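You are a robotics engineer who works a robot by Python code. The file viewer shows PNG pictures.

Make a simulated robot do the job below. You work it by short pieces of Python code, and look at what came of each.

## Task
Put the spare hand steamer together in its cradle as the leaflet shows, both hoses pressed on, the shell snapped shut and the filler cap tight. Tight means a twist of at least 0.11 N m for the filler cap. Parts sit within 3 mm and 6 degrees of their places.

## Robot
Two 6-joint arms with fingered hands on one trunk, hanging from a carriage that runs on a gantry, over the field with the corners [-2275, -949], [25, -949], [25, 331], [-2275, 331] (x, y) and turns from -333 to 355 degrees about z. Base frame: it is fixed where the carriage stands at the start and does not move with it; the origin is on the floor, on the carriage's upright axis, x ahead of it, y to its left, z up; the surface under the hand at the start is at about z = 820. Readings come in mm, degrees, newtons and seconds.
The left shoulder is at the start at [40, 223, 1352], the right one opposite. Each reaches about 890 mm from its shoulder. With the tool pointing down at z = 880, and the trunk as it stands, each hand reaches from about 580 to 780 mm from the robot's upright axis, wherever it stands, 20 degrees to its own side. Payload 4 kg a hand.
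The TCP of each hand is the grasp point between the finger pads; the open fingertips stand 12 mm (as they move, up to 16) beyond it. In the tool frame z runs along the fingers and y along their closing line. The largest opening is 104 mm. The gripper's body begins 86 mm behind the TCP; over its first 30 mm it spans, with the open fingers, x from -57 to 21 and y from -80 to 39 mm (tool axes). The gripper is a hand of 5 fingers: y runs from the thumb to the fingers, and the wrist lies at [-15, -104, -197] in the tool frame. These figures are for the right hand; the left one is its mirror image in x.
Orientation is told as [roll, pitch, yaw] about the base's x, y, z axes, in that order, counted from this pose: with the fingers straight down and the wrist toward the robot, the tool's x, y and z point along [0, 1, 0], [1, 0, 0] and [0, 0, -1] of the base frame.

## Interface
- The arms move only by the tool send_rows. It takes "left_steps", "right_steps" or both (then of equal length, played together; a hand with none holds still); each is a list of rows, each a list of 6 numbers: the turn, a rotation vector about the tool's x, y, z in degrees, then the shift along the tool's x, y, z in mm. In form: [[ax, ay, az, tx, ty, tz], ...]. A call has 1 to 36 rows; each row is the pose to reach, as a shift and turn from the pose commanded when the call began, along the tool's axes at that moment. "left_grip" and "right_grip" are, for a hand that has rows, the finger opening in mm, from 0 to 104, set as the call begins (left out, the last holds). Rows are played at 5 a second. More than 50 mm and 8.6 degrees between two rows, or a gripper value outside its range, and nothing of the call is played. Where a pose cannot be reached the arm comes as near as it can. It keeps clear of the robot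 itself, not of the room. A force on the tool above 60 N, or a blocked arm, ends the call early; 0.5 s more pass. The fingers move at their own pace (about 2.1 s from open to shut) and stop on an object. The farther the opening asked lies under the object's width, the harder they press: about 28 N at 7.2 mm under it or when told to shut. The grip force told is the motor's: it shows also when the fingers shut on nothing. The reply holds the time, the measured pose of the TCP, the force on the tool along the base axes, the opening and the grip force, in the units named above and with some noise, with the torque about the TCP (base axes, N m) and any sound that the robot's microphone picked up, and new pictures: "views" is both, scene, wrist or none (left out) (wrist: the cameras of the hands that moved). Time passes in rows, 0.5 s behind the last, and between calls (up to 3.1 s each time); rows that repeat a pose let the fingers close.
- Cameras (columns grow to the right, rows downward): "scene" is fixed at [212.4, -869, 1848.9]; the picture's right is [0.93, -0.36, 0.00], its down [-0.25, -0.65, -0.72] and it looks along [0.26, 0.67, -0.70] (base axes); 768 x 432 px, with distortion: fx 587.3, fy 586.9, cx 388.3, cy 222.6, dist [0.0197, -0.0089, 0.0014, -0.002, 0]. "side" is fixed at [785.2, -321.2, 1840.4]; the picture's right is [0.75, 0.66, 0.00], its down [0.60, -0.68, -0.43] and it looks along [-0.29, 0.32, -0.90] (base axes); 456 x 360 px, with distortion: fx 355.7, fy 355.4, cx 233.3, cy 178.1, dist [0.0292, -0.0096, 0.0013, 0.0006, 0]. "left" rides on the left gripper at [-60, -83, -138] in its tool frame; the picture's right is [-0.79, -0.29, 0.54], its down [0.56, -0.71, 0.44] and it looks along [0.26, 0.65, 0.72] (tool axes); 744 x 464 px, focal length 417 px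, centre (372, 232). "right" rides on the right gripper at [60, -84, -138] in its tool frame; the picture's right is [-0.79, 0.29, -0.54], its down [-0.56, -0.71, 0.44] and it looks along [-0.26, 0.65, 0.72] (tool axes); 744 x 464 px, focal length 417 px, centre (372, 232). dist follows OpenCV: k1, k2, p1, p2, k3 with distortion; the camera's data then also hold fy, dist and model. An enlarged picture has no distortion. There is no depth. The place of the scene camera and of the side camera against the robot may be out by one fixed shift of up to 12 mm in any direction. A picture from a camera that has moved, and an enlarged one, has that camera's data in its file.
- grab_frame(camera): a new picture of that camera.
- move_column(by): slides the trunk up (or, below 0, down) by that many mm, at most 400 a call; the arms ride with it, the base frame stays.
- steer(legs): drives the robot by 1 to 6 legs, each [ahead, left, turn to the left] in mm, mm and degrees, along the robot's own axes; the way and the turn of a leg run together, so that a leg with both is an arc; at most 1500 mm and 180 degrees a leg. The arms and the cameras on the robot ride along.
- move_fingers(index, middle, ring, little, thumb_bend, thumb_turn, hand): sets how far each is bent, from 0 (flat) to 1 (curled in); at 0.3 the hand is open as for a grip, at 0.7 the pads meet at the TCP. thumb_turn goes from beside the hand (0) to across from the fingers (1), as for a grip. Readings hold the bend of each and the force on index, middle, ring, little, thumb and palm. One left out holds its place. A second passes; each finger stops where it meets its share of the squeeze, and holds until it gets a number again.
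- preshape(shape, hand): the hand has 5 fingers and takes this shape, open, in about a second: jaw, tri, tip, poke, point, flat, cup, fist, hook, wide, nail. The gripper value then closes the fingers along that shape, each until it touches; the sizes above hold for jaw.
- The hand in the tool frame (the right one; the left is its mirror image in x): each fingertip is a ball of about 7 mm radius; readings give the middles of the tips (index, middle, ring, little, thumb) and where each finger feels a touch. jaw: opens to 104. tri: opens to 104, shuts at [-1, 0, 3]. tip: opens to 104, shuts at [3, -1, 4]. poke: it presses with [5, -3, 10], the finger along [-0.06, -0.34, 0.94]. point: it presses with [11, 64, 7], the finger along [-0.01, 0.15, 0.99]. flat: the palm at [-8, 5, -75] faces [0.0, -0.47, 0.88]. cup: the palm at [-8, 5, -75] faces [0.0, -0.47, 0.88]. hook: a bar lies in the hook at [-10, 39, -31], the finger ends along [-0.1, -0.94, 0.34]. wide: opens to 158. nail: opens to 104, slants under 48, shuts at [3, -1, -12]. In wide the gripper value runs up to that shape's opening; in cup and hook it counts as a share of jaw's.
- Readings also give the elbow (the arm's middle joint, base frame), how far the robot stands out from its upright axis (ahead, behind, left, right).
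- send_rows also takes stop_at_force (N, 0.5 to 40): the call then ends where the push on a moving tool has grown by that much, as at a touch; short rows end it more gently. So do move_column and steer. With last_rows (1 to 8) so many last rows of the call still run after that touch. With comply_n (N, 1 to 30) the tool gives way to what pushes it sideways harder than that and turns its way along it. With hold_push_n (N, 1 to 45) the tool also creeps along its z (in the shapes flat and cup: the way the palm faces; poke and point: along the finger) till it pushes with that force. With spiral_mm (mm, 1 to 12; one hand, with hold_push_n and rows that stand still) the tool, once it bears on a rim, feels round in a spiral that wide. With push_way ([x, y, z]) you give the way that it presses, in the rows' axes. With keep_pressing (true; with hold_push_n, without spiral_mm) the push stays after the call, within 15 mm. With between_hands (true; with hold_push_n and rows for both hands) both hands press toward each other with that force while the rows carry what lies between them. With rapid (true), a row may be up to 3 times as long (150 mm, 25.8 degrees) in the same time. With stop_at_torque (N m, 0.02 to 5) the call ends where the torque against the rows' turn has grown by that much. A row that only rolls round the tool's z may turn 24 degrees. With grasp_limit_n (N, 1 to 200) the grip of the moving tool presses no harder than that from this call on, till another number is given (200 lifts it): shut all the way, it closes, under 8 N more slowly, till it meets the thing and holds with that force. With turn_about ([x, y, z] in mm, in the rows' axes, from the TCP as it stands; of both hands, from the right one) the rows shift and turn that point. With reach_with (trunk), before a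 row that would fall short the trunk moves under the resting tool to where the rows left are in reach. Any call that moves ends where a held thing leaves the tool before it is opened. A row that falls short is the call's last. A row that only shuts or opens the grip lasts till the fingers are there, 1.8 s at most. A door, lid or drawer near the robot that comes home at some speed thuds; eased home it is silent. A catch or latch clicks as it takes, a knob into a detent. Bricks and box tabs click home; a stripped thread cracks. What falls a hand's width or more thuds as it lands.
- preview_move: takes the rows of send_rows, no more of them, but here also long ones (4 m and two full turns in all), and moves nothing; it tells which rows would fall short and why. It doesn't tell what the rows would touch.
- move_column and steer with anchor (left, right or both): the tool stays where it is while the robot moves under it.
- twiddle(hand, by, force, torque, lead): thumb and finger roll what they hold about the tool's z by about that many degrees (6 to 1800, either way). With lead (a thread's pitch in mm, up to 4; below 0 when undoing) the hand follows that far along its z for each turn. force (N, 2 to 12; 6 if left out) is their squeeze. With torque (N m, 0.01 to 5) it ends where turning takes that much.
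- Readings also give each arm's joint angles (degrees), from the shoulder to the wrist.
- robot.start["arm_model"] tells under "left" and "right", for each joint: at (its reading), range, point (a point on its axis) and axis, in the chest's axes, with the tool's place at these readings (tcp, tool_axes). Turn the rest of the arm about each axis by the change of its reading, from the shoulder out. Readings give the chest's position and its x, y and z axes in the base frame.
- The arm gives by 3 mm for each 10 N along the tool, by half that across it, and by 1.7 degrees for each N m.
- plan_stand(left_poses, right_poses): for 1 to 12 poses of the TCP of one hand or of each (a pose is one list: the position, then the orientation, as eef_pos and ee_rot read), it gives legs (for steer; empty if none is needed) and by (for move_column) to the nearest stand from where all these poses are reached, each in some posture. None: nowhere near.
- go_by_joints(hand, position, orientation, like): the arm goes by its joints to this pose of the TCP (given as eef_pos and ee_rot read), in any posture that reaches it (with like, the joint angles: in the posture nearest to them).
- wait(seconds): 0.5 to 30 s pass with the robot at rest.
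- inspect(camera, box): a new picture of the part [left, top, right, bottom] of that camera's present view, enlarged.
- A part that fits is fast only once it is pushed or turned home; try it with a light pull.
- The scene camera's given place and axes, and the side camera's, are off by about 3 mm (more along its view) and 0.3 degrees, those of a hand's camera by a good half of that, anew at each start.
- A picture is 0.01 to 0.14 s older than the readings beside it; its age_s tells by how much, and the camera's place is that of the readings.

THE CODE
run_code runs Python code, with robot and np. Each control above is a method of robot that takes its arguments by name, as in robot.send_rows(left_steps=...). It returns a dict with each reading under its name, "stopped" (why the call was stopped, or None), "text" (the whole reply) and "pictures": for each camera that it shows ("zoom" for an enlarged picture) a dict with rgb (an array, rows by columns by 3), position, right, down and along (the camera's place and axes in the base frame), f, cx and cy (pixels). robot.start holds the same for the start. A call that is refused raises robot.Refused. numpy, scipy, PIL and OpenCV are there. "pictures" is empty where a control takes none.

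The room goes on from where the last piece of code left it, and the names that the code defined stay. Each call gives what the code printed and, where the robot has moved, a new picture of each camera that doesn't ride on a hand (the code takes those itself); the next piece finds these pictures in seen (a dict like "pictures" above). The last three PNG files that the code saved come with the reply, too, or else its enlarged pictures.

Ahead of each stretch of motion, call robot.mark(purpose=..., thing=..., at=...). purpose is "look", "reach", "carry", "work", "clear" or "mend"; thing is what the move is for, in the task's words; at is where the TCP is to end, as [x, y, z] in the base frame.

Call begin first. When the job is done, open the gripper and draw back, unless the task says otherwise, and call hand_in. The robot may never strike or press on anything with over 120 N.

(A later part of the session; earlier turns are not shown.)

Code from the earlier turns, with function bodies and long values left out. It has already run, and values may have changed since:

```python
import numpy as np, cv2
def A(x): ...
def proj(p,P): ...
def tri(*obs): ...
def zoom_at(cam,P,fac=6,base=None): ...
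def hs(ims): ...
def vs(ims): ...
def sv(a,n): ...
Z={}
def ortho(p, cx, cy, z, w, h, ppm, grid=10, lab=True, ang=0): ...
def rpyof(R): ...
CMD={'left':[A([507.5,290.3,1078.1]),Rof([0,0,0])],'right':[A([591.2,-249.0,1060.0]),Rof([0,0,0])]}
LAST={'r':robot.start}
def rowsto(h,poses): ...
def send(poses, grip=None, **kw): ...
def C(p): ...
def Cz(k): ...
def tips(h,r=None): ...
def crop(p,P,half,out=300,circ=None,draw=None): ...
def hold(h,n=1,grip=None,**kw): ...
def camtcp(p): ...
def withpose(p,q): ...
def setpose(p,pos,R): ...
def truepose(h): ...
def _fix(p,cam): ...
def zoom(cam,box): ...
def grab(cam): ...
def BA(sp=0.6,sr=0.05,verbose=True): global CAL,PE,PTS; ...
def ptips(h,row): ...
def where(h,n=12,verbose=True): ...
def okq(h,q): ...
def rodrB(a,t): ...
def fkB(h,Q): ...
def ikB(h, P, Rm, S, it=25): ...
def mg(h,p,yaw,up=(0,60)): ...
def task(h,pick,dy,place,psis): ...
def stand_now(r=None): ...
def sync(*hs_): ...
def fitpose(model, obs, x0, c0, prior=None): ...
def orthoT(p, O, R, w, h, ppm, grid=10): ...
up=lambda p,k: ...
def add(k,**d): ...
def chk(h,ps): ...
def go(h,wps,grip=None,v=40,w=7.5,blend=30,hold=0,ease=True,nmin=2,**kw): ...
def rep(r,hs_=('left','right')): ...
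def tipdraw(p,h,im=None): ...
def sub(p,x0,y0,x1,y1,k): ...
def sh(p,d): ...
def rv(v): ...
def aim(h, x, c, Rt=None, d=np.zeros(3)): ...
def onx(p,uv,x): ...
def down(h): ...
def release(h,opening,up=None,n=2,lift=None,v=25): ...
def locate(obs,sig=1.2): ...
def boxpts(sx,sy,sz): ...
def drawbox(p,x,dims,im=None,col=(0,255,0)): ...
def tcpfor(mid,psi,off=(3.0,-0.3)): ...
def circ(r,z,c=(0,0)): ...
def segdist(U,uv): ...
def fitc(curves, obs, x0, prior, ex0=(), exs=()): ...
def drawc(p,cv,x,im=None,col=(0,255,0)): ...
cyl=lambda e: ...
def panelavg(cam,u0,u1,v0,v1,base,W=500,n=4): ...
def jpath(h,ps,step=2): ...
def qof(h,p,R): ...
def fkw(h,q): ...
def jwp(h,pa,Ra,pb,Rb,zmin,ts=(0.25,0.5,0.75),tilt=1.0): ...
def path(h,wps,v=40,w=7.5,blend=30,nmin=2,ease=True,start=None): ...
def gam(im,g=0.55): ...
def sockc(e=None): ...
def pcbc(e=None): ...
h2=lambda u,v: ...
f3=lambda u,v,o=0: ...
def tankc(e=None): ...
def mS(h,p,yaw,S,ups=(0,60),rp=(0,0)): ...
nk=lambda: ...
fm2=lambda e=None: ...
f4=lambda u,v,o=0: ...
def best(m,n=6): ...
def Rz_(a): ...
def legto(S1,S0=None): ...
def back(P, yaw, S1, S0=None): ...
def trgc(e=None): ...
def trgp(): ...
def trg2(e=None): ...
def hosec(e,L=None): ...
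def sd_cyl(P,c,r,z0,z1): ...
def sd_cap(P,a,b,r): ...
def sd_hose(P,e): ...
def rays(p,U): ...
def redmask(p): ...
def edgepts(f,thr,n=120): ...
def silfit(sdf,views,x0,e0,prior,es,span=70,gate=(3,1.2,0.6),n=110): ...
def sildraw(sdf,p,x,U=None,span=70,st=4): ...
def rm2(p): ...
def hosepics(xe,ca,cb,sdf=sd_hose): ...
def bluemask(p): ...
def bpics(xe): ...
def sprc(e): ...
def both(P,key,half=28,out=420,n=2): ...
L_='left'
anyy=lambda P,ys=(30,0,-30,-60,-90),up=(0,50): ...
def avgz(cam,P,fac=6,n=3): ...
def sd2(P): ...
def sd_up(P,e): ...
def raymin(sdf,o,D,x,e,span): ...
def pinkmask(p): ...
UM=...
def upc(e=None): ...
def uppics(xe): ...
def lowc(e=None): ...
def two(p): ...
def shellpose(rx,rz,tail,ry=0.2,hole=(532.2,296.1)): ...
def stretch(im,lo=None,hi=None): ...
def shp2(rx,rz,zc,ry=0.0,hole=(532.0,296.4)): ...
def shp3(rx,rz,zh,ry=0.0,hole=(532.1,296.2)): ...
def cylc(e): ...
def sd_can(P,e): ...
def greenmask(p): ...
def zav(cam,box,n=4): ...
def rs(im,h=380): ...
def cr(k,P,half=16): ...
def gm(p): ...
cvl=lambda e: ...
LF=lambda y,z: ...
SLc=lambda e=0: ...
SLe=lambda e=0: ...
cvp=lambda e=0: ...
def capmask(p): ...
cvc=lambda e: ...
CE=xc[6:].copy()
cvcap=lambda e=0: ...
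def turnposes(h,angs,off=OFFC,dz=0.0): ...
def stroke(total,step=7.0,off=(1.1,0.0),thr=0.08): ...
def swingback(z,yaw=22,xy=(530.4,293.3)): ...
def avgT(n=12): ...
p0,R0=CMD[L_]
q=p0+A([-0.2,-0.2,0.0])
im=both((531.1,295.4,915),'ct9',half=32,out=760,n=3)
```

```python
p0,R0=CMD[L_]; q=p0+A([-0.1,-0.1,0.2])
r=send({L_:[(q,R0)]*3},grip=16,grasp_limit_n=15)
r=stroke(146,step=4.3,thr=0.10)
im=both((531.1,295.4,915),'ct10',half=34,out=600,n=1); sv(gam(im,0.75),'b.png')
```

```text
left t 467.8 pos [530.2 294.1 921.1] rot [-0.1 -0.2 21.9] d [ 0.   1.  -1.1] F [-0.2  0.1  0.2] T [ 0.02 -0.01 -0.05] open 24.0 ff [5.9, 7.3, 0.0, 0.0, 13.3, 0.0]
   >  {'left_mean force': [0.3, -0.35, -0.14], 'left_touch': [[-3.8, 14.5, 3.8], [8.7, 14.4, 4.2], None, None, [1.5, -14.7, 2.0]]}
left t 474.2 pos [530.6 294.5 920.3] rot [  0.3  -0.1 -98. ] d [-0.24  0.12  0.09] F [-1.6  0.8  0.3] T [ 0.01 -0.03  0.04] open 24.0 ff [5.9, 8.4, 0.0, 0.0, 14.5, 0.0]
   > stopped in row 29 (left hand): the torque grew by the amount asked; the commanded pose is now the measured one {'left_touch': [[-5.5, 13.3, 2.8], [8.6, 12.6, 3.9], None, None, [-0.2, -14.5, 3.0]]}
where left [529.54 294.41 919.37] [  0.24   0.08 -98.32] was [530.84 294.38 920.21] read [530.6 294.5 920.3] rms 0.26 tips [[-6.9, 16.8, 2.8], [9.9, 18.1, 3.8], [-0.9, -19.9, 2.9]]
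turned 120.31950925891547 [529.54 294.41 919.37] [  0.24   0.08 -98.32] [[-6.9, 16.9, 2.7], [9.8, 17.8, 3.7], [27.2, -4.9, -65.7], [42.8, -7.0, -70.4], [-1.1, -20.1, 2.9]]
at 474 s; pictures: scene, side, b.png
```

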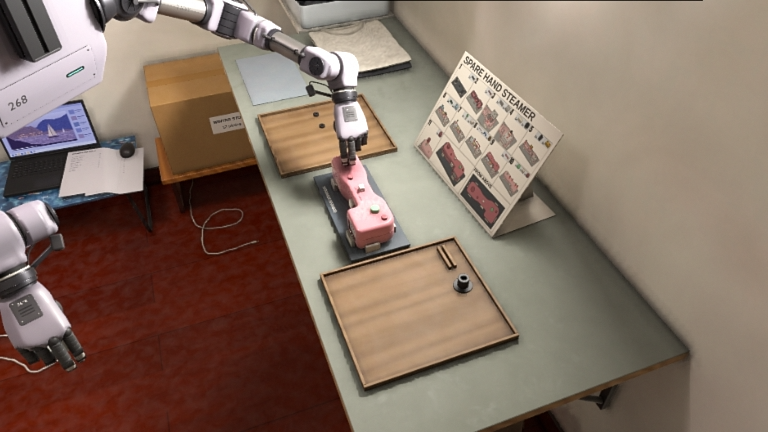

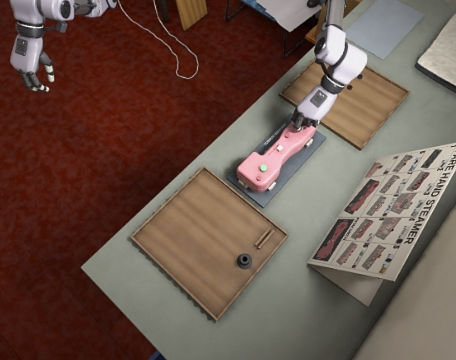

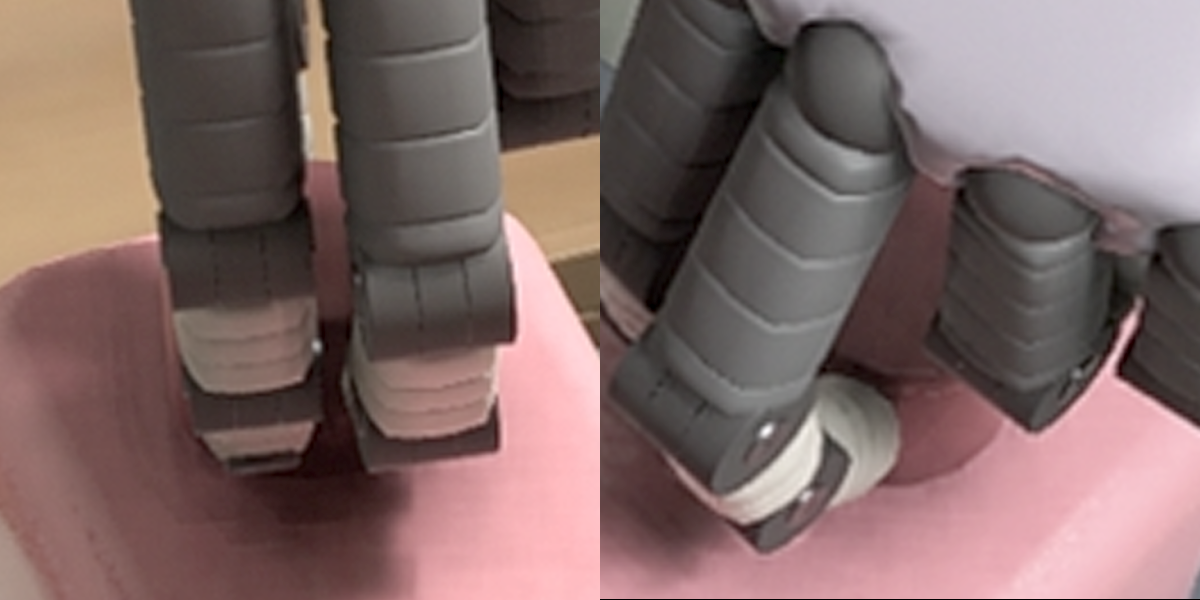

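```python
def torq(n=3):
    T=[]
    for i in range(n):
        x=robot.wait(seconds=0.5); T.append(x['left_torque']); LAST['r']=x
    T=A(T); print('Tz',T[:,2],'mean',np.round(T.mean(0),3),'F',x.get('left_mean force'),[k for k in x if 'torque' in k], x.get('heard')); return T[:,2].mean()
t0=torq(3)
```

```text
Tz [0.11 0.1  0.08] mean [-0.05 -0.    0.1 ] F [-0.83, 0.39, 0.97] ['left_torque', 'right_torque'] None
at 476 s; pictures: scene, side
```

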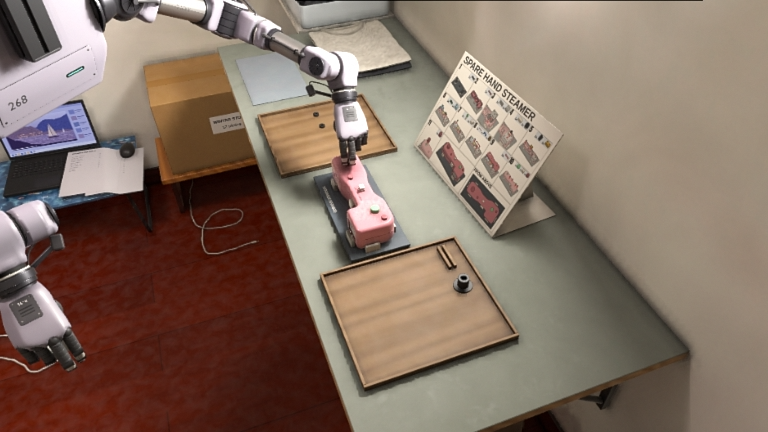

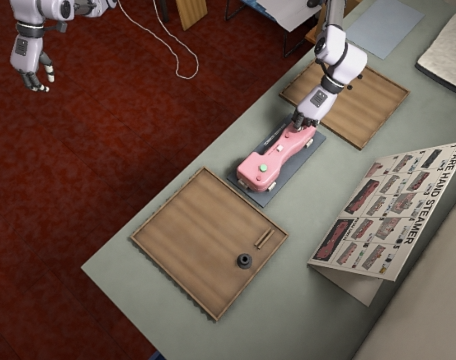

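```python
y0=rpyof(CMD[L_][1])[2]
ps=turnposes(L_,-1.2*np.arange(1,23),off=(1.1,-0.3)); chk(L_,ps)
r=send({L_:ps},hold_push_n=2,push_way=down(L_),stop_at_torque=0.08)
sync(L_); print('turned',y0-rpyof(CMD[L_][1])[2],r['left_fingertips'])
t1=torq(3)
```

```text
left t 479.8 pos [530.2 294.1 920.1] rot [   0.3   -0.2 -108. ] d [-0.14  0.17  0.36] F [-0.9  1.1  1.2] T [-0.05 -0.02  0.17] open 22.5 ff [5.1, 9.2, 0.0, 0.1, 15.5, 0.0]
   > stopped in row 10 (left hand): the torque grew by the amount asked; the commanded pose is now the measured one {'left_touch': [[-5.1, 12.8, 4.4], [9.0, 14.4, 4.4], None, None, [2.3, -15.5, 2.5]]}
where left [529.73 294.72 919.76] [   0.33   -0.12 -108.28] was [530.34 293.93 919.74] read [530.2 294.1 920.1] rms 0.27 tips [[-6.9, 16.8, 4.2], [9.9, 18.0, 4.1], [-0.1, -19.9, 3.1]]
turned 9.962306583450172 [[-7.6, 16.8, 4.4], [9.8, 17.8, 3.7], [27.2, -4.9, -65.7], [42.8, -7.0, -70.4], [0.1, -19.2, 3.0]]
Tz [0.17 0.17 0.18] mean [-0.01 -0.01  0.17] F [-0.51, 0.78, 0.76] ['left_torque', 'right_torque'] None
at 481 s; pictures: scene, side
```

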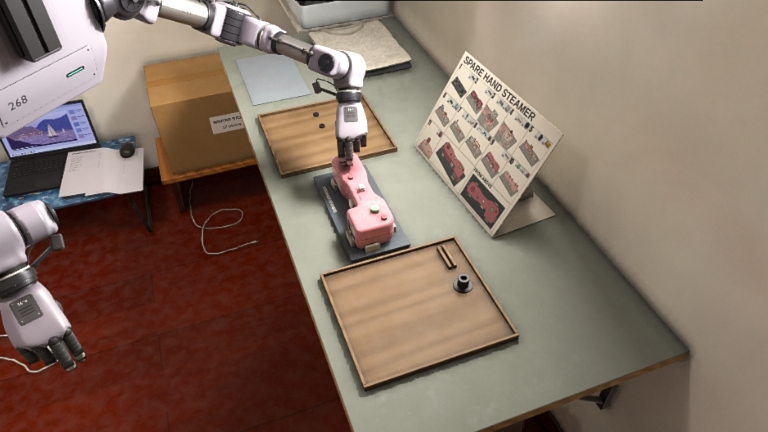

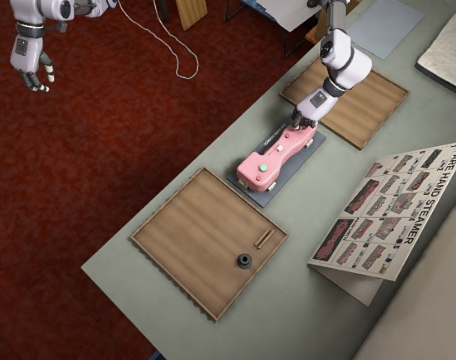

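```python
p0,R0=CMD[L_]; q=p0+A([0,0,0.5])
wps=[((p0[0],p0[1],965),[0,0,-106]),((440,230,1000),[0,0,-80]),((380,170,1005),[0,0,-65])]
ps=[(q,R0)]*2+path(L_,wps,v=32,w=7,blend=[18,30],start=(q,R0)); jpath(L_,ps,1); print(robot.preview_move(left_steps=rowsto(L_,ps))['text'])
```

```text
1 [530. 295. 920.] -108 [ -5.  57.  96.  88. -67. -61.] 0.0 48
2 [530. 295. 920.] -108 [ -5.  57.  96.  88. -67. -61.] 0.0 48
3 [530. 295. 932.] -108 [ -6.  59.  98.  89. -66. -59.] 0.0 46
4 [529. 294. 956.] -106 [ -8.  64. 101.  92. -63. -54.] 0.0 43
5 [511. 281. 972.] -100 [-14.  70. 109.  90. -53. -42.] 0.1 35
6 [488. 265. 981.] -94 [-19.  72. 117.  80. -46. -25.] 0.0 27
7 [466. 249. 990.] -88 [-21.  70. 124.  67. -46.  -8.] 0.0 20
8 [443. 231. 997.] -81 [-18.  60. 129.  54. -56.   2.] 0.0 15
9 [ 422.  212. 1001.] -75 [-13.  45. 133.  43. -71.   4.] 0.2 11
10 [ 401.  191. 1003.] -70 [ -8.  28. 135.  31. -84.   2.] 0.1 9
11 [ 387.  177. 1004.] -67 [ -5.  16. 135.  22. -91.  -2.] 0.0 9
12 [ 380.  170. 1005.] -65 [ -4.  11. 135.  17. -93.  -4.] 0.0 9
every row is in reach
left fingertips at the last pose, as now bent (base frame): [[381.0, 152.0, 1001.0], [397.0, 158.0, 1001.0], [403.0, 185.0, 1071.0], [416.0, 194.0, 1076.0], [371.0, 188.0, 1002.0]]
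at 481 s; pictures: scene, side
```

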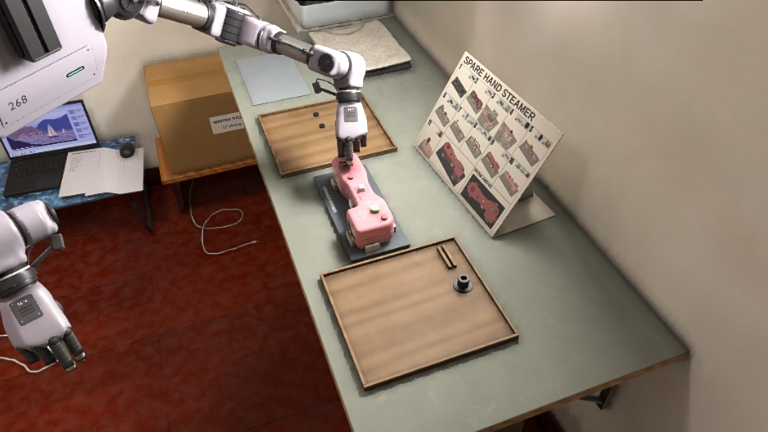

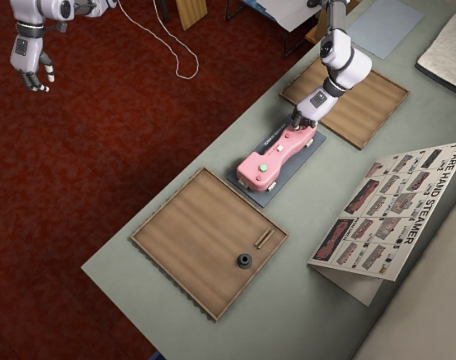

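```python
robot.mark(purpose='clear',thing='filler cap',at=[float(p0[0]),float(p0[1]),1130.0])
ps=[(q,R0)]*2+path(L_,[((p0[0],p0[1],968),None)],v=20,start=(q,R0)); chk(L_,ps)
r=send({L_:ps},grip=46)
r=robot.move_column(by=160); rep(r); sync()
a=avgz('scene',(532,185,880),3.6,3); b=avgz('side',(532,185,880),3.0,3); Z['end_s']=a; Z['end_d']=b
sv(cv2.resize(a['rgb'],None,fx=2,fy=2,interpolation=cv2.INTER_CUBIC),'a.png'); sv(cv2.resize(b['rgb'],None,fx=2.6,fy=2.6,interpolation=cv2.INTER_CUBIC),'b.png')
im=both((531.1,295.4,912),'cend',half=32,out=760,n=3); sv(im,'c.png')
```

```text
left t 484.1 pos [529.6 294.6 968.3] rot [   0.4    0.  -108.3] d [-0.13 -0.12  0.3 ] F [0.8 0.2 0.3] T [0.01 0.   0.01] open 46.0 ff [0.0, 0.0, 0.1, 0.0, 0.0, 0.0]
left t 486.7 pos [ 530.3  295.5 1127.5] rot [   0.4   -0.1 -108.3] d [  0.57   0.78 159.5 ] F [0.6 0.1 0.3] T [0.   0.04 0.  ] open 46.0 ff [0.0, 0.0, 0.0, 0.0, 0.1, 0.1]
right t 486.7 pos [ -93.6 -151.9 1161.4] rot [  0.    0.  -70.8] d [ -0.5   -0.5  159.27] F [-0.5 -0.2  0.4] T [ 0.   -0.01  0.01] open 23.0 ff [0.0, 0.1, 0.1, 0.1, 0.1, 0.0]
where left [ 529.22  295.11 1128.01] [   0.24   -0.11 -108.3 ] was [529.73 294.72 968.  ] read [ 530.3  295.5 1127.5] rms 0.26 tips [[-7.8, 30.2, 3.8], [10.2, 30.0, 3.9], [0.1, -31.1, 2.9]]
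where right [ -93.24 -151.56 1162.36] [  0.04  -0.01 -70.84] was [ -93.1  -151.4  1002.13] read [ -93.6 -151.9 1161.4] rms 0.27 tips [[7.0, 16.9, 4.0], [-9.9, 18.1, 3.0], [0.1, -18.2, 1.9]]
at 487 s; pictures: scene, side, a.png, b.png, c.png
```

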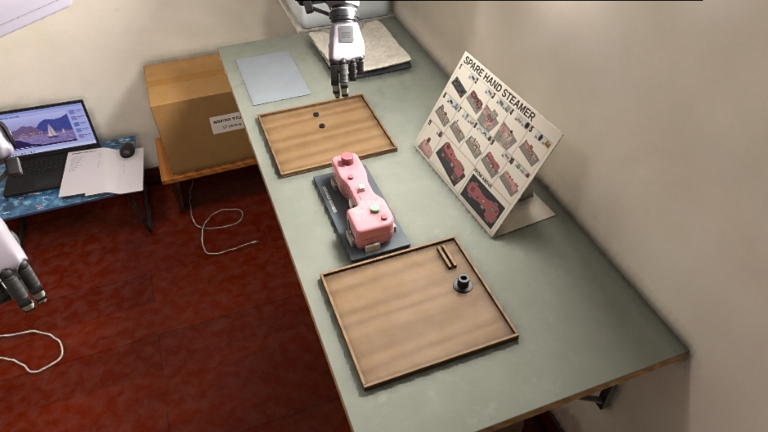

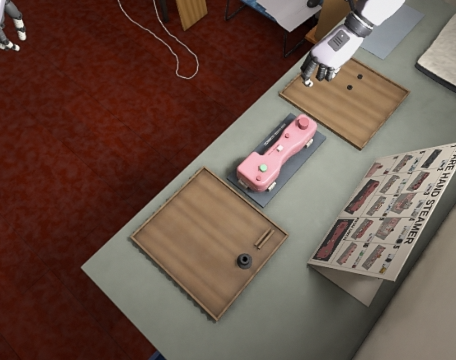

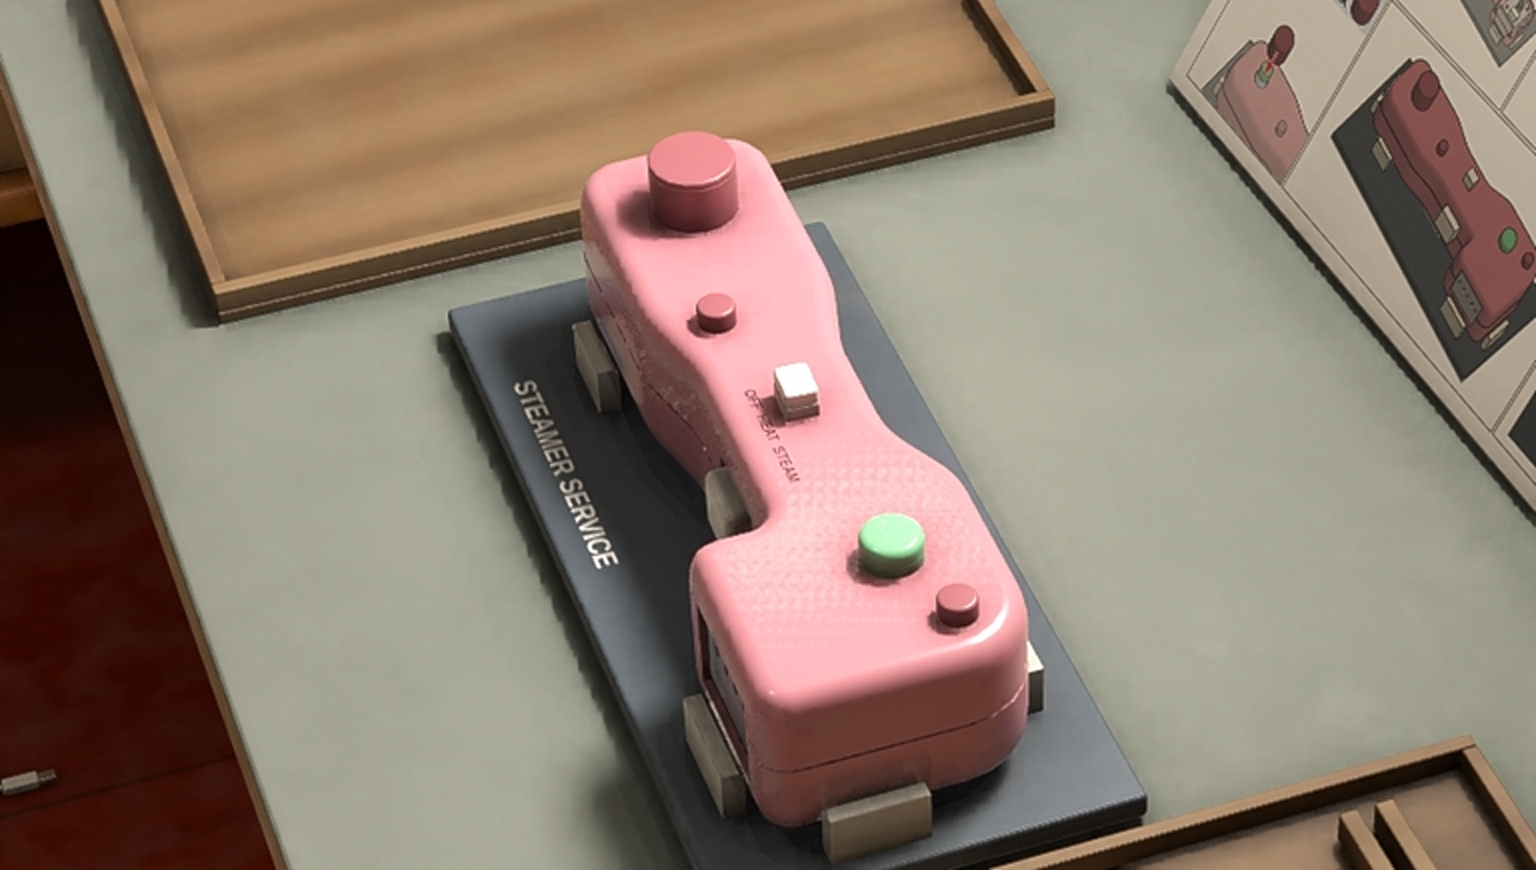

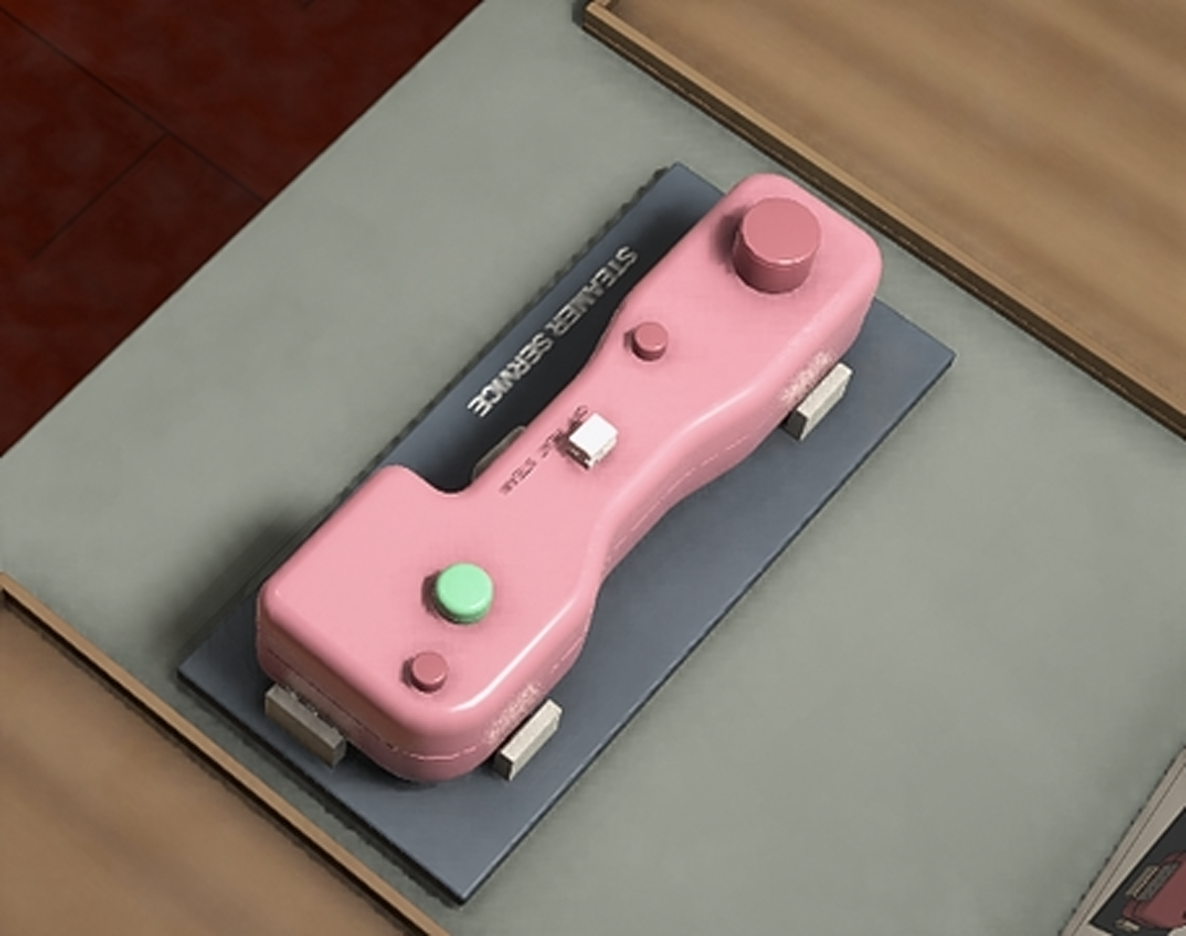

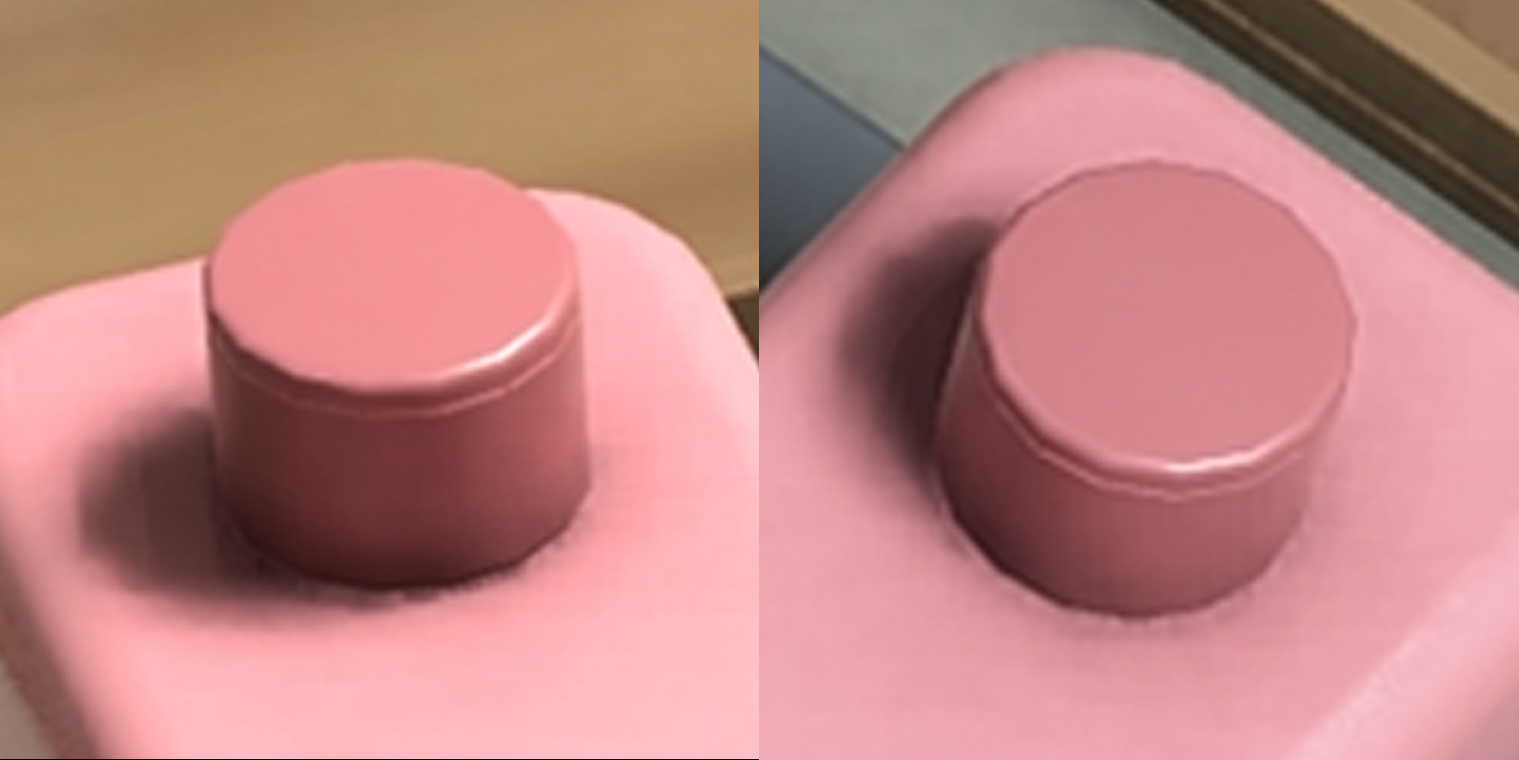

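```python
a,b=Z['cend_scene'],Z['cend_side']
obs=[(a,'top',[(205,272),(228,222),(280,182),(340,161),(405,157),(470,168),(530,194),(566,232),(579,272)]),(a,'bot',[(218,505),(247,547),(305,576),(372,586),(445,580),(512,557),(566,520),(590,480)]),
     (b,'top',[(226,275),(252,220),(305,181),(365,162),(432,163),(497,187),(553,232),(588,290)]),(b,'bot',[(178,440),(184,490),(205,535),(255,582),(320,610),(392,616),(462,600),(515,562),(545,512)])]
xe=fitc(cvcap,obs,[531,295.4,924,0,0,0],[5,5,5,6,6,0.05]); print('cap bottom',xe[:3]+rv(xe[3:6])@A([0,0,-CE[1]]))
im=both((548,63.2,906),'e_p2',half=14,out=400,n=3); im1=both((519.1,231.8,906),'e_p1',half=14,out=400,n=3); im2=both((531.2,179.7,908),'e_sl',half=16,out=400,n=3); im3=both((536.6,96.4,907),'e_le',half=20,out=400,n=3)
sv(vs([hs([im[:398],im1[:398]])[:,:1590],hs([im2[:398],im3[:398]])[:,:1590]]),'a.png')
s0=np.asarray(robot.start['pictures']['scene']['rgb']).astype(float); s1=np.asarray(grab('scene')['rgb']).astype(float)
sv(vs([cv2.resize(x[:,200:700].astype('uint8'),None,fx=2,fy=2,interpolation=cv2.INTER_CUBIC)[:800] for x in(s0,s1)]),'b.png')
```

```text
fit [532.35 294.15 924.15   0.28   0.4    0.  ] res [0.1, 0.0, -0.2, -0.3, -0.1, 0.1, 0.1, 0.2, -0.0, -0.1, -0.3, -0.1, 0.1, 0.3, 0.5, 0.2, -0.1, 0.2, 0.1, 0.2, 0.0, -0.0, 0.1, 0.3, 0.2, 0.2, 0.1, -0.2, -0.2, -0.2, -0.0, -0.1, -0.0, -0.1]
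cap bottom [532.2  294.25 902.89]
at 487 s; pictures: a.png, b.png
```

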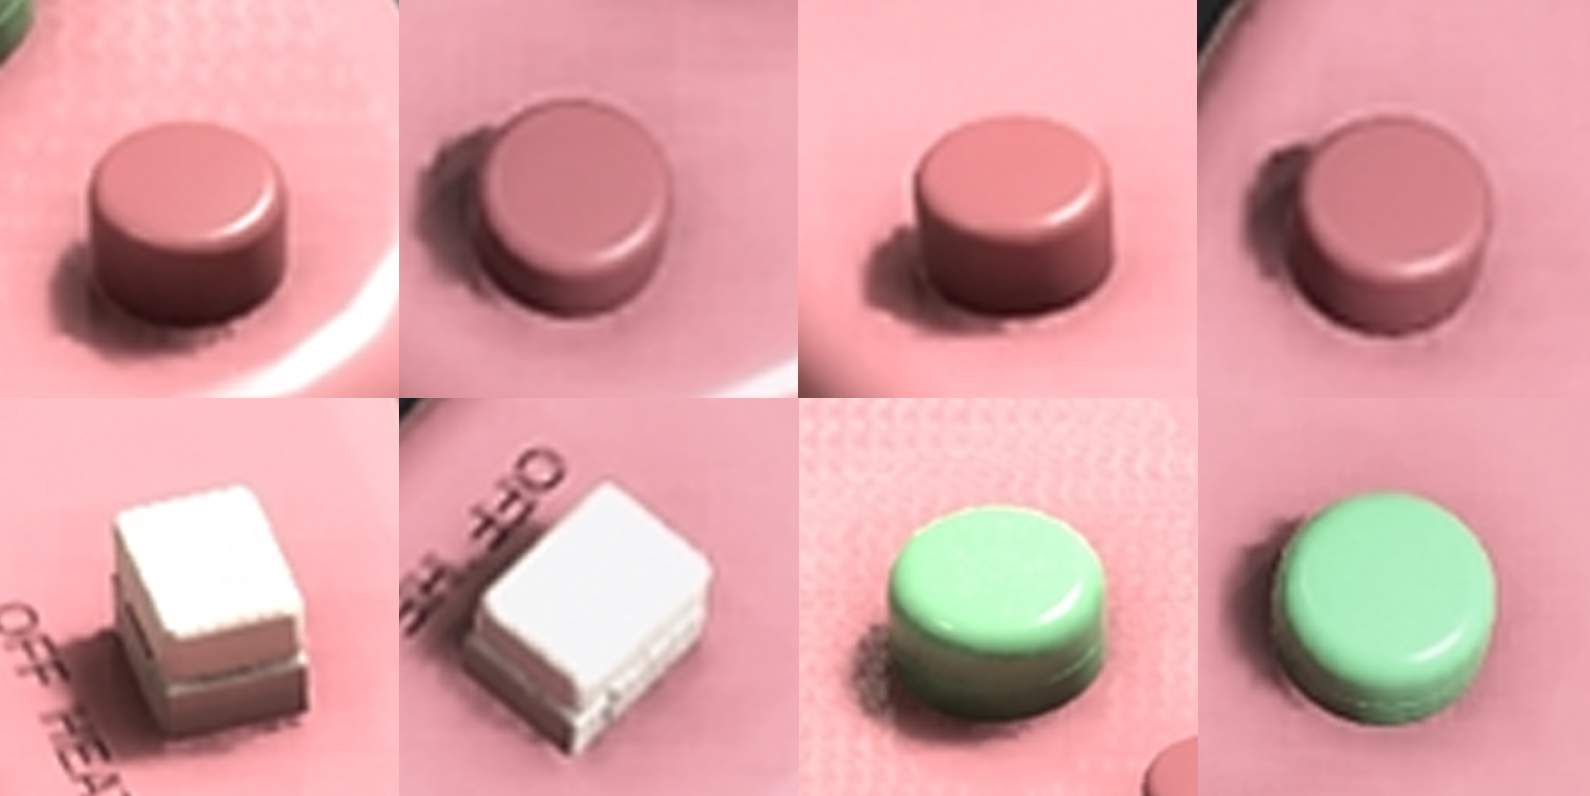

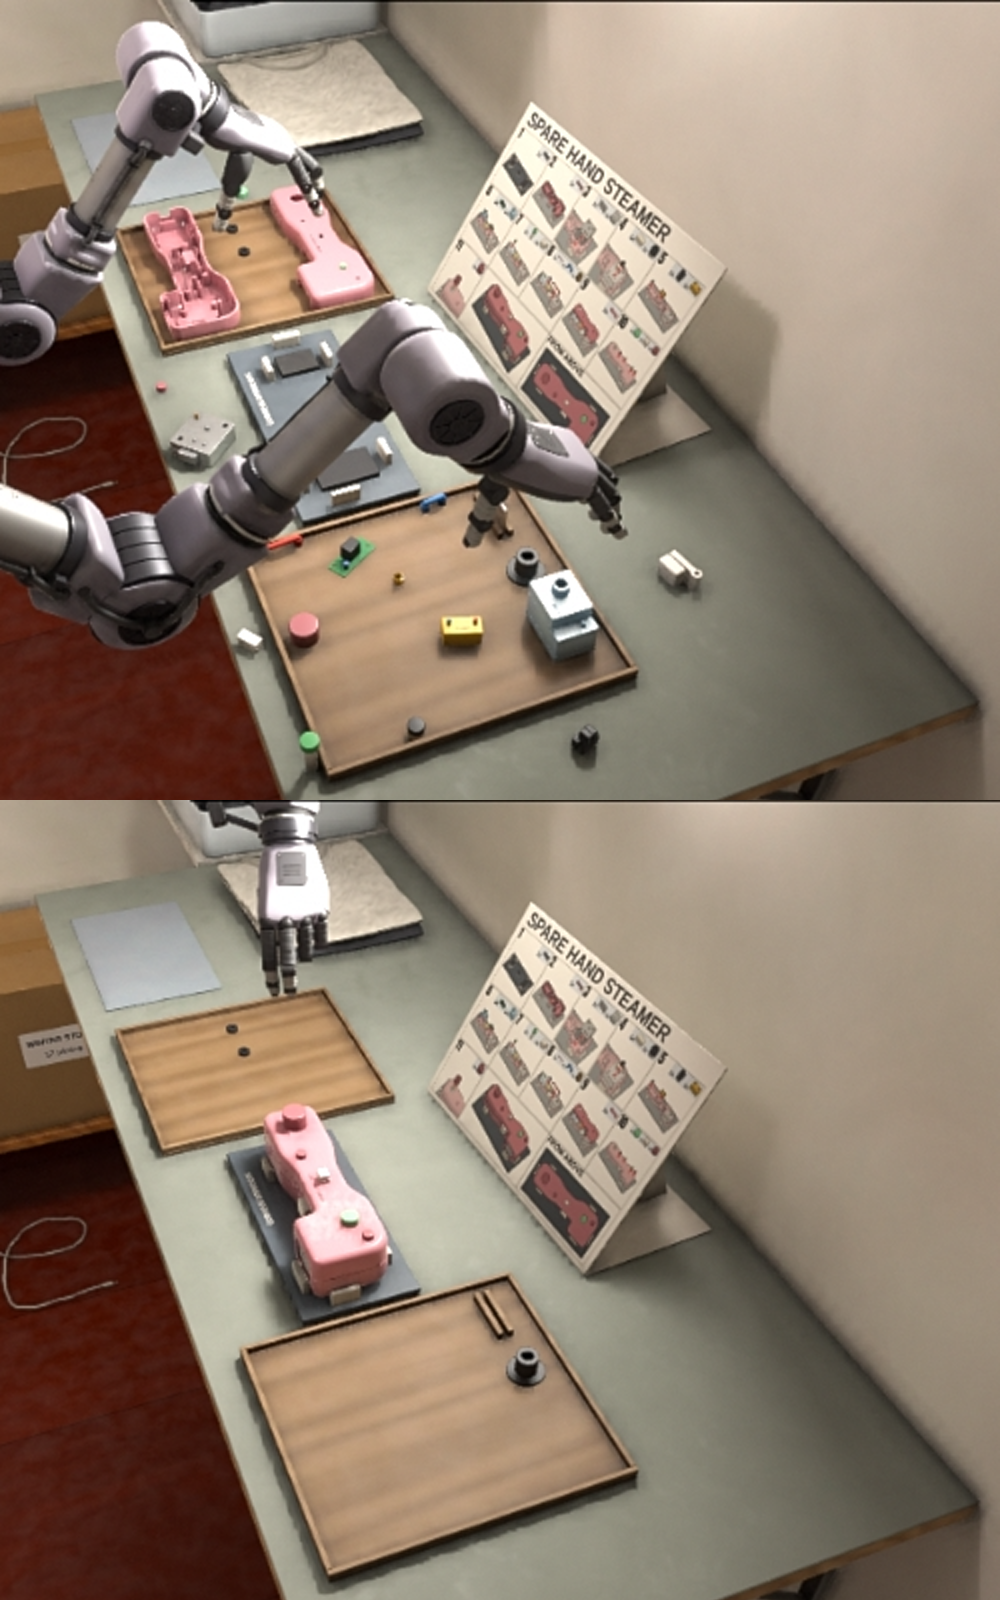

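```python
for k,(u,v) in {'e_p2':((188,183),(176,188)),'e_p1':((215,175),(199,196)),'e_le':((199,175),(194,191))}.items():
    X,e=tri((Z[k+'_scene'],u),(Z[k+'_side'],v)); print(k,np.round(X,1),e)
a,b=Z['e_sl_scene'],Z['e_sl_side']
obs=[(a,'A',[(110,115)]),(a,'B',[(246,84)]),(a,'C',[(305,211)]),(a,'D',[(170,243)]),(a,'Db',[(168,338)]),(a,'Cb',[(308,311)]),
     (b,'A',[(208,80)]),(b,'B',[(318,168)]),(b,'C',[(184,293)]),(b,'D',[(77,202)]),(b,'Cb',[(172,357)]),(b,'Db',[(63,270)])]
xs7=fitc(SLe,obs,[531.2,179.7,913,0,0,0],[5,5,5,8,8,10])
```

```text
e_p2 [546.8  61.7 909.2] [0.2, 0.2]
e_p1 [519.9 230.  909.5] [0.0, 0.0]
e_le [536.5  95.1 911.3] [0.3, 0.3]
fit [531.52 177.89 913.26   0.32   0.42  -2.47] res [0.0, -0.0, 0.3, 0.1, 0.2, 0.0, -0.2, -0.2, 0.2, 0.4, 0.1, 0.2, 0.0, -0.3, 0.1, -0.3, 0.1, -0.1, -0.2, 0.1, -0.0, -0.0, -0.0, -0.1]
at 487 s; pictures: none, as the robot has not moved
```

```python
print(list(Z.keys())[:90])
print({k:np.round(v,1).tolist() for k,v in PTS.items()})
import numbers
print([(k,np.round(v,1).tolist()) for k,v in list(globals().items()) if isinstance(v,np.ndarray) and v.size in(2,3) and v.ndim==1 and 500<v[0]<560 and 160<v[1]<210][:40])
```

```text
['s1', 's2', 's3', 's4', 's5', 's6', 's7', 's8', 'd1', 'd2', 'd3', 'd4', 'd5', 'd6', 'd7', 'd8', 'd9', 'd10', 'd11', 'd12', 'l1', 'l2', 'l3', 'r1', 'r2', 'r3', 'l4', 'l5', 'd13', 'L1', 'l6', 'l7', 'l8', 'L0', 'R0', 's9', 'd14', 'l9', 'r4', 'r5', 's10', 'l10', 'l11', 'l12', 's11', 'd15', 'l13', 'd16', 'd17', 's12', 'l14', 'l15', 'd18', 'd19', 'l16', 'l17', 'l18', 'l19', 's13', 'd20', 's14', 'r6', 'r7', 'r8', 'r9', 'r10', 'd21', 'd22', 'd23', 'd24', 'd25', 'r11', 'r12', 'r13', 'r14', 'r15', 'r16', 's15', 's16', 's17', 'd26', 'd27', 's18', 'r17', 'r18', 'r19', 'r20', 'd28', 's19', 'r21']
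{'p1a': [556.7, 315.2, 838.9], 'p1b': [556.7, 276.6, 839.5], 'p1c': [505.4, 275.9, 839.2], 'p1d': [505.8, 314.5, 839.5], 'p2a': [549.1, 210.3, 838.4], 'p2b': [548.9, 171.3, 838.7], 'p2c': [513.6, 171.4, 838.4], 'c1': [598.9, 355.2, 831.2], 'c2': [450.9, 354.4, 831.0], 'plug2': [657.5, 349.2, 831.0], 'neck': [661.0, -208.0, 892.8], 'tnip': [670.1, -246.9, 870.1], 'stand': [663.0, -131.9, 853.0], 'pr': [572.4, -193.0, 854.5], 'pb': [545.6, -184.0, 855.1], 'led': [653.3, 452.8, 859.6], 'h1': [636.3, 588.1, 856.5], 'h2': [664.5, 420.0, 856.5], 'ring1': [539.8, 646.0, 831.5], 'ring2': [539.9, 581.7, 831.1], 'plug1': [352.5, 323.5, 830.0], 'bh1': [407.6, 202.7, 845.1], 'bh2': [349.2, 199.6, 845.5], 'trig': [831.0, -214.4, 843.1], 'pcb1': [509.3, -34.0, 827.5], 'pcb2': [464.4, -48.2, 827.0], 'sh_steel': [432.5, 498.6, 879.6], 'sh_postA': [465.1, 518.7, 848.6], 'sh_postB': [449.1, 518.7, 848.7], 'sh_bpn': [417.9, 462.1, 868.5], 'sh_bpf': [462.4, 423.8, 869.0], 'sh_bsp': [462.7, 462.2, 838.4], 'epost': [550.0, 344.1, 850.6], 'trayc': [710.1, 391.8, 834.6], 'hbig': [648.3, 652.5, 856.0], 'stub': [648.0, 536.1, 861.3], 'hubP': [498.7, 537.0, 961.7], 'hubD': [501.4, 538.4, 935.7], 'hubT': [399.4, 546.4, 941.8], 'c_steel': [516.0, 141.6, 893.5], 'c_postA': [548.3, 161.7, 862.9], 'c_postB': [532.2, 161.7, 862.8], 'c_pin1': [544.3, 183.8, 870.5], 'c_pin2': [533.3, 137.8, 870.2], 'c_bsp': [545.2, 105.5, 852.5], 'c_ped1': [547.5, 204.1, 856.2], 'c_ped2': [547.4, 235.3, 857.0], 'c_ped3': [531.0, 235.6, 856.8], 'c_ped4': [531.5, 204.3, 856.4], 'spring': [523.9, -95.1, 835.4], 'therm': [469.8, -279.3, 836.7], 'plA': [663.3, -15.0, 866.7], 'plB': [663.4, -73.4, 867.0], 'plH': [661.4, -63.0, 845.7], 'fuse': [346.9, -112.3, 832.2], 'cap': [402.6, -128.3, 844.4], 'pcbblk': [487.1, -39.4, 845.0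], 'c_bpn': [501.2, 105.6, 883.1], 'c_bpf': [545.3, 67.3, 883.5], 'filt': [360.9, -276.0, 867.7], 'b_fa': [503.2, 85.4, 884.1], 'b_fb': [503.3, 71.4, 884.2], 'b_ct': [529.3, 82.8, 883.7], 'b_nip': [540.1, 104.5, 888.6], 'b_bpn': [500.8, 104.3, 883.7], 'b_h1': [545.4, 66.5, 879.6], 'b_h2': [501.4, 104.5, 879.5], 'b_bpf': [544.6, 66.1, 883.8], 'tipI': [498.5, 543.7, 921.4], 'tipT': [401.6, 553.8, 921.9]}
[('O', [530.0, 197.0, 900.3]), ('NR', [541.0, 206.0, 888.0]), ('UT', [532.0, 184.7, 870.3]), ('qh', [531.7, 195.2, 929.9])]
at 487 s; pictures: none, as the robot has not moved
```

```python
def inview(p,P,m=10):
    u=proj(p,A(P))[0]; H,W=np.asarray(p['rgb']).shape[:2]; return m<u[0]<W-m and m<u[1]<H-m
for k in list(Z.keys())[:36]:
    p=Z[k]
    try: print(k,inview(C(p),(531,350,850)),inview(C(p),(525,25,850)),round(p['f']/np.linalg.norm(A([531,185,850])-p['position']),2),end=' | ')
    except Exception as e: pass
a,b=C(Z['end_s']),C(Z['end_d'])
print()
for u,v in[((823,809),(275,683)),((925,784),(347,739)),((829,822),(266,693)),((932,796),(337,750))]:
    print(tri((a,A(u)/2),(b,A(v)/2.6)))
```

```text
s1 True False 2.37 | s2 False False 2.37 | s3 True False 2.37 | s4 False True 2.37 | s5 False False 2.37 | s6 False False 2.37 | s7 False False 2.37 | s8 False False 2.37 | d1 False False 1.87 | d2 False False 1.87 | d3 True False 1.87 | d4 False True 1.87 | d5 False False 1.87 | d6 False False 1.87 | d7 False False 1.87 | d8 False False 1.87 | d9 False False 1.87 | d10 False False 1.88 | d11 False False 1.88 | d12 False False 1.87 | l1 True False 3.25 | l2 False False 3.25 | l3 False False 4.35 | r1 False False 2.44 | r2 False False 3.26 | r3 False False 2.44 | l4 False False 3.04 | l5 False False 2.54 | d13 False False 1.87 | L1 True False 1.02 | l6 True False 4.07 |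 l7 False False 4.07 | l8 False False 3.04 | L0 True False 1.09 | R0 False False 0.82 | s9 False False 2.38 | 
(array([491.66,  40.04, 851.75]), [0.3, 0.3])
(array([527.53,  41.69, 848.54]), [0.3, 0.3])
(array([491.73,  34.63, 851.  ]), [0.2, 0.2])
(array([527.71,  35.48, 848.81]), [0.3, 0.3])
at 487 s; pictures: none, as the robot has not moved
```

```python
zb=850
ims=[ortho(C(Z[k]),531,335,zb,80,110,5) for k in('s1','s3','d3')]
e1=[ortho(C(Z[k]),520,45,zb,80,110,5) for k in('s4','d4')]+[ortho(C(avgz('side',(520,45,860),6,2)),520,45,zb,80,110,5)]
sv(vs([hs(ims),hs(e1)]),'a.png')
p=C(zoom_at('left',(531,335,870),2.5)); sv(p['rgb'],'b.png')
print({k:np.round(v,1) for k,v in UM.items()})
```

```text
{'big': array([  0.1, 111.7,  30.9]), 'h1': array([-11.9,  47.1,  31.2]), 'stub': array([ 0., -5., 36.]), 'led': array([  5.2, -88.4,  34.3]), 'h2': array([  16.2, -121.1,   31.3])}
at 487 s; pictures: a.png, b.png
```

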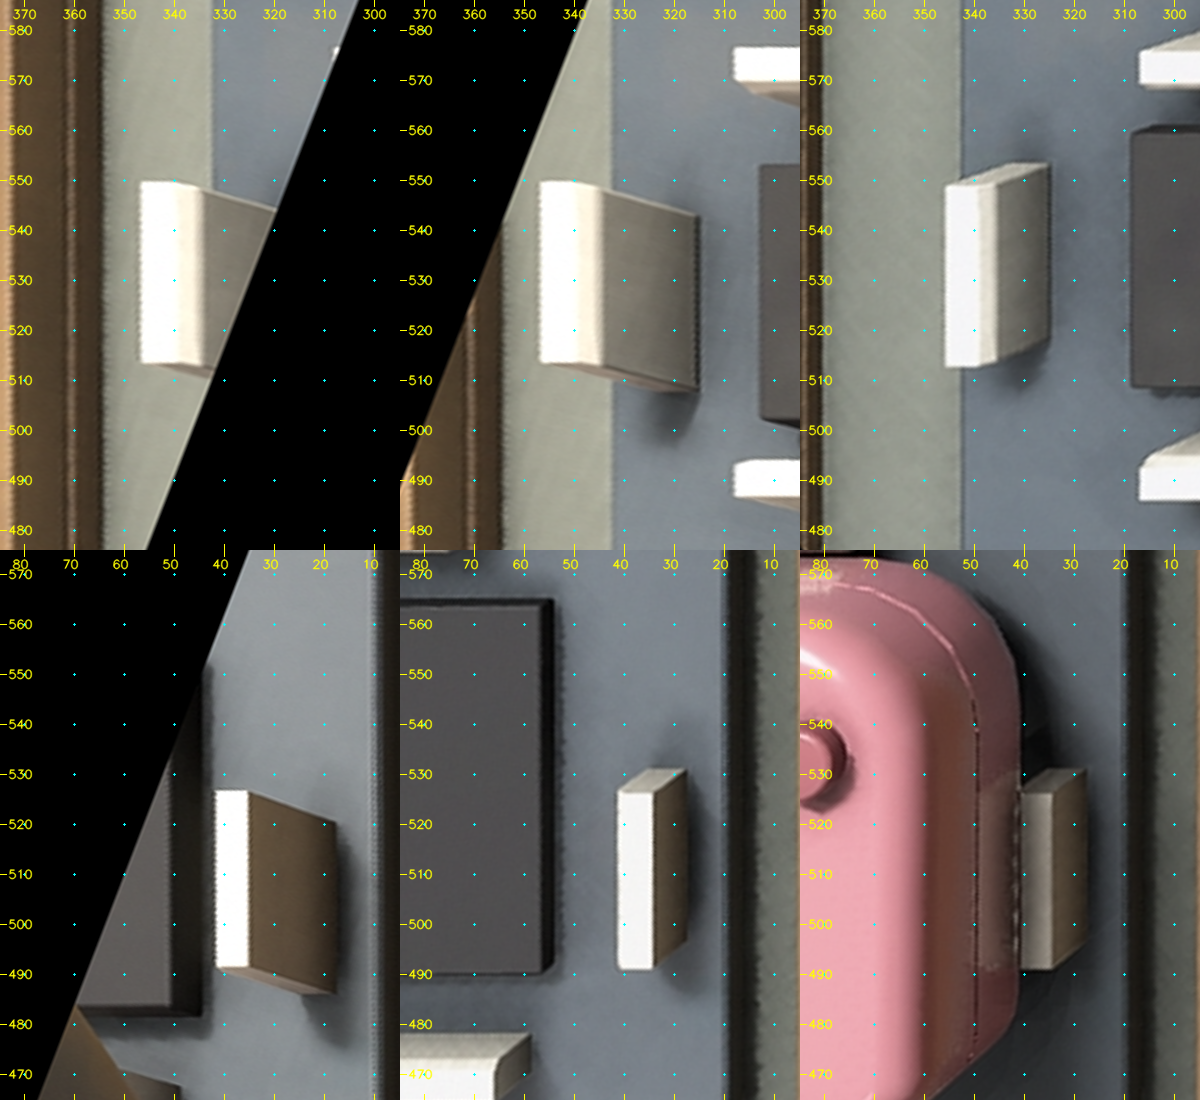

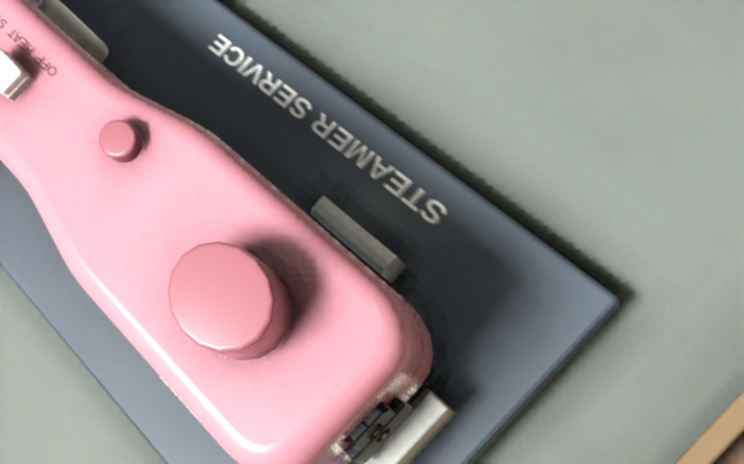

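```python
ks=[k for k in Z if k in('in_s','in_d','all_d','ls_d1','ls_d2','ls_d3','ls_s1','ls_s2')]
for k in ks: print(k,inview(C(Z[k]),(531,335,870)),inview(C(Z[k]),(525,43,870)))
far=[k for k in ks if inview(C(Z[k]),(531,335,870))][:3]; near=[k for k in ks if inview(C(Z[k]),(525,43,870))][:3]; print(far,near)
rows=[hs([ortho(C(Z[k]),531,325,870.3,50,90,7) for k in far]),hs([ortho(C(Z[k]),525,55,870.3,50,90,7) for k in near]+[ortho(C(avgz('side',(520,45,860),6,2)),525,55,870.3,50,90,7)])]
w=max(x.shape[1] for x in rows); sv(vs([np.pad(x,((0,0),(0,w-x.shape[1]),(0,0))) for x in rows]),'a.png')
```

```text
in_s False False
in_d False False
all_d True True
ls_d1 False True
ls_d2 True False
ls_d3 True False
ls_s1 False True
ls_s2 True False
['all_d', 'ls_d2', 'ls_d3'] ['all_d', 'ls_d1', 'ls_s1']
at 487 s; pictures: a.png
```

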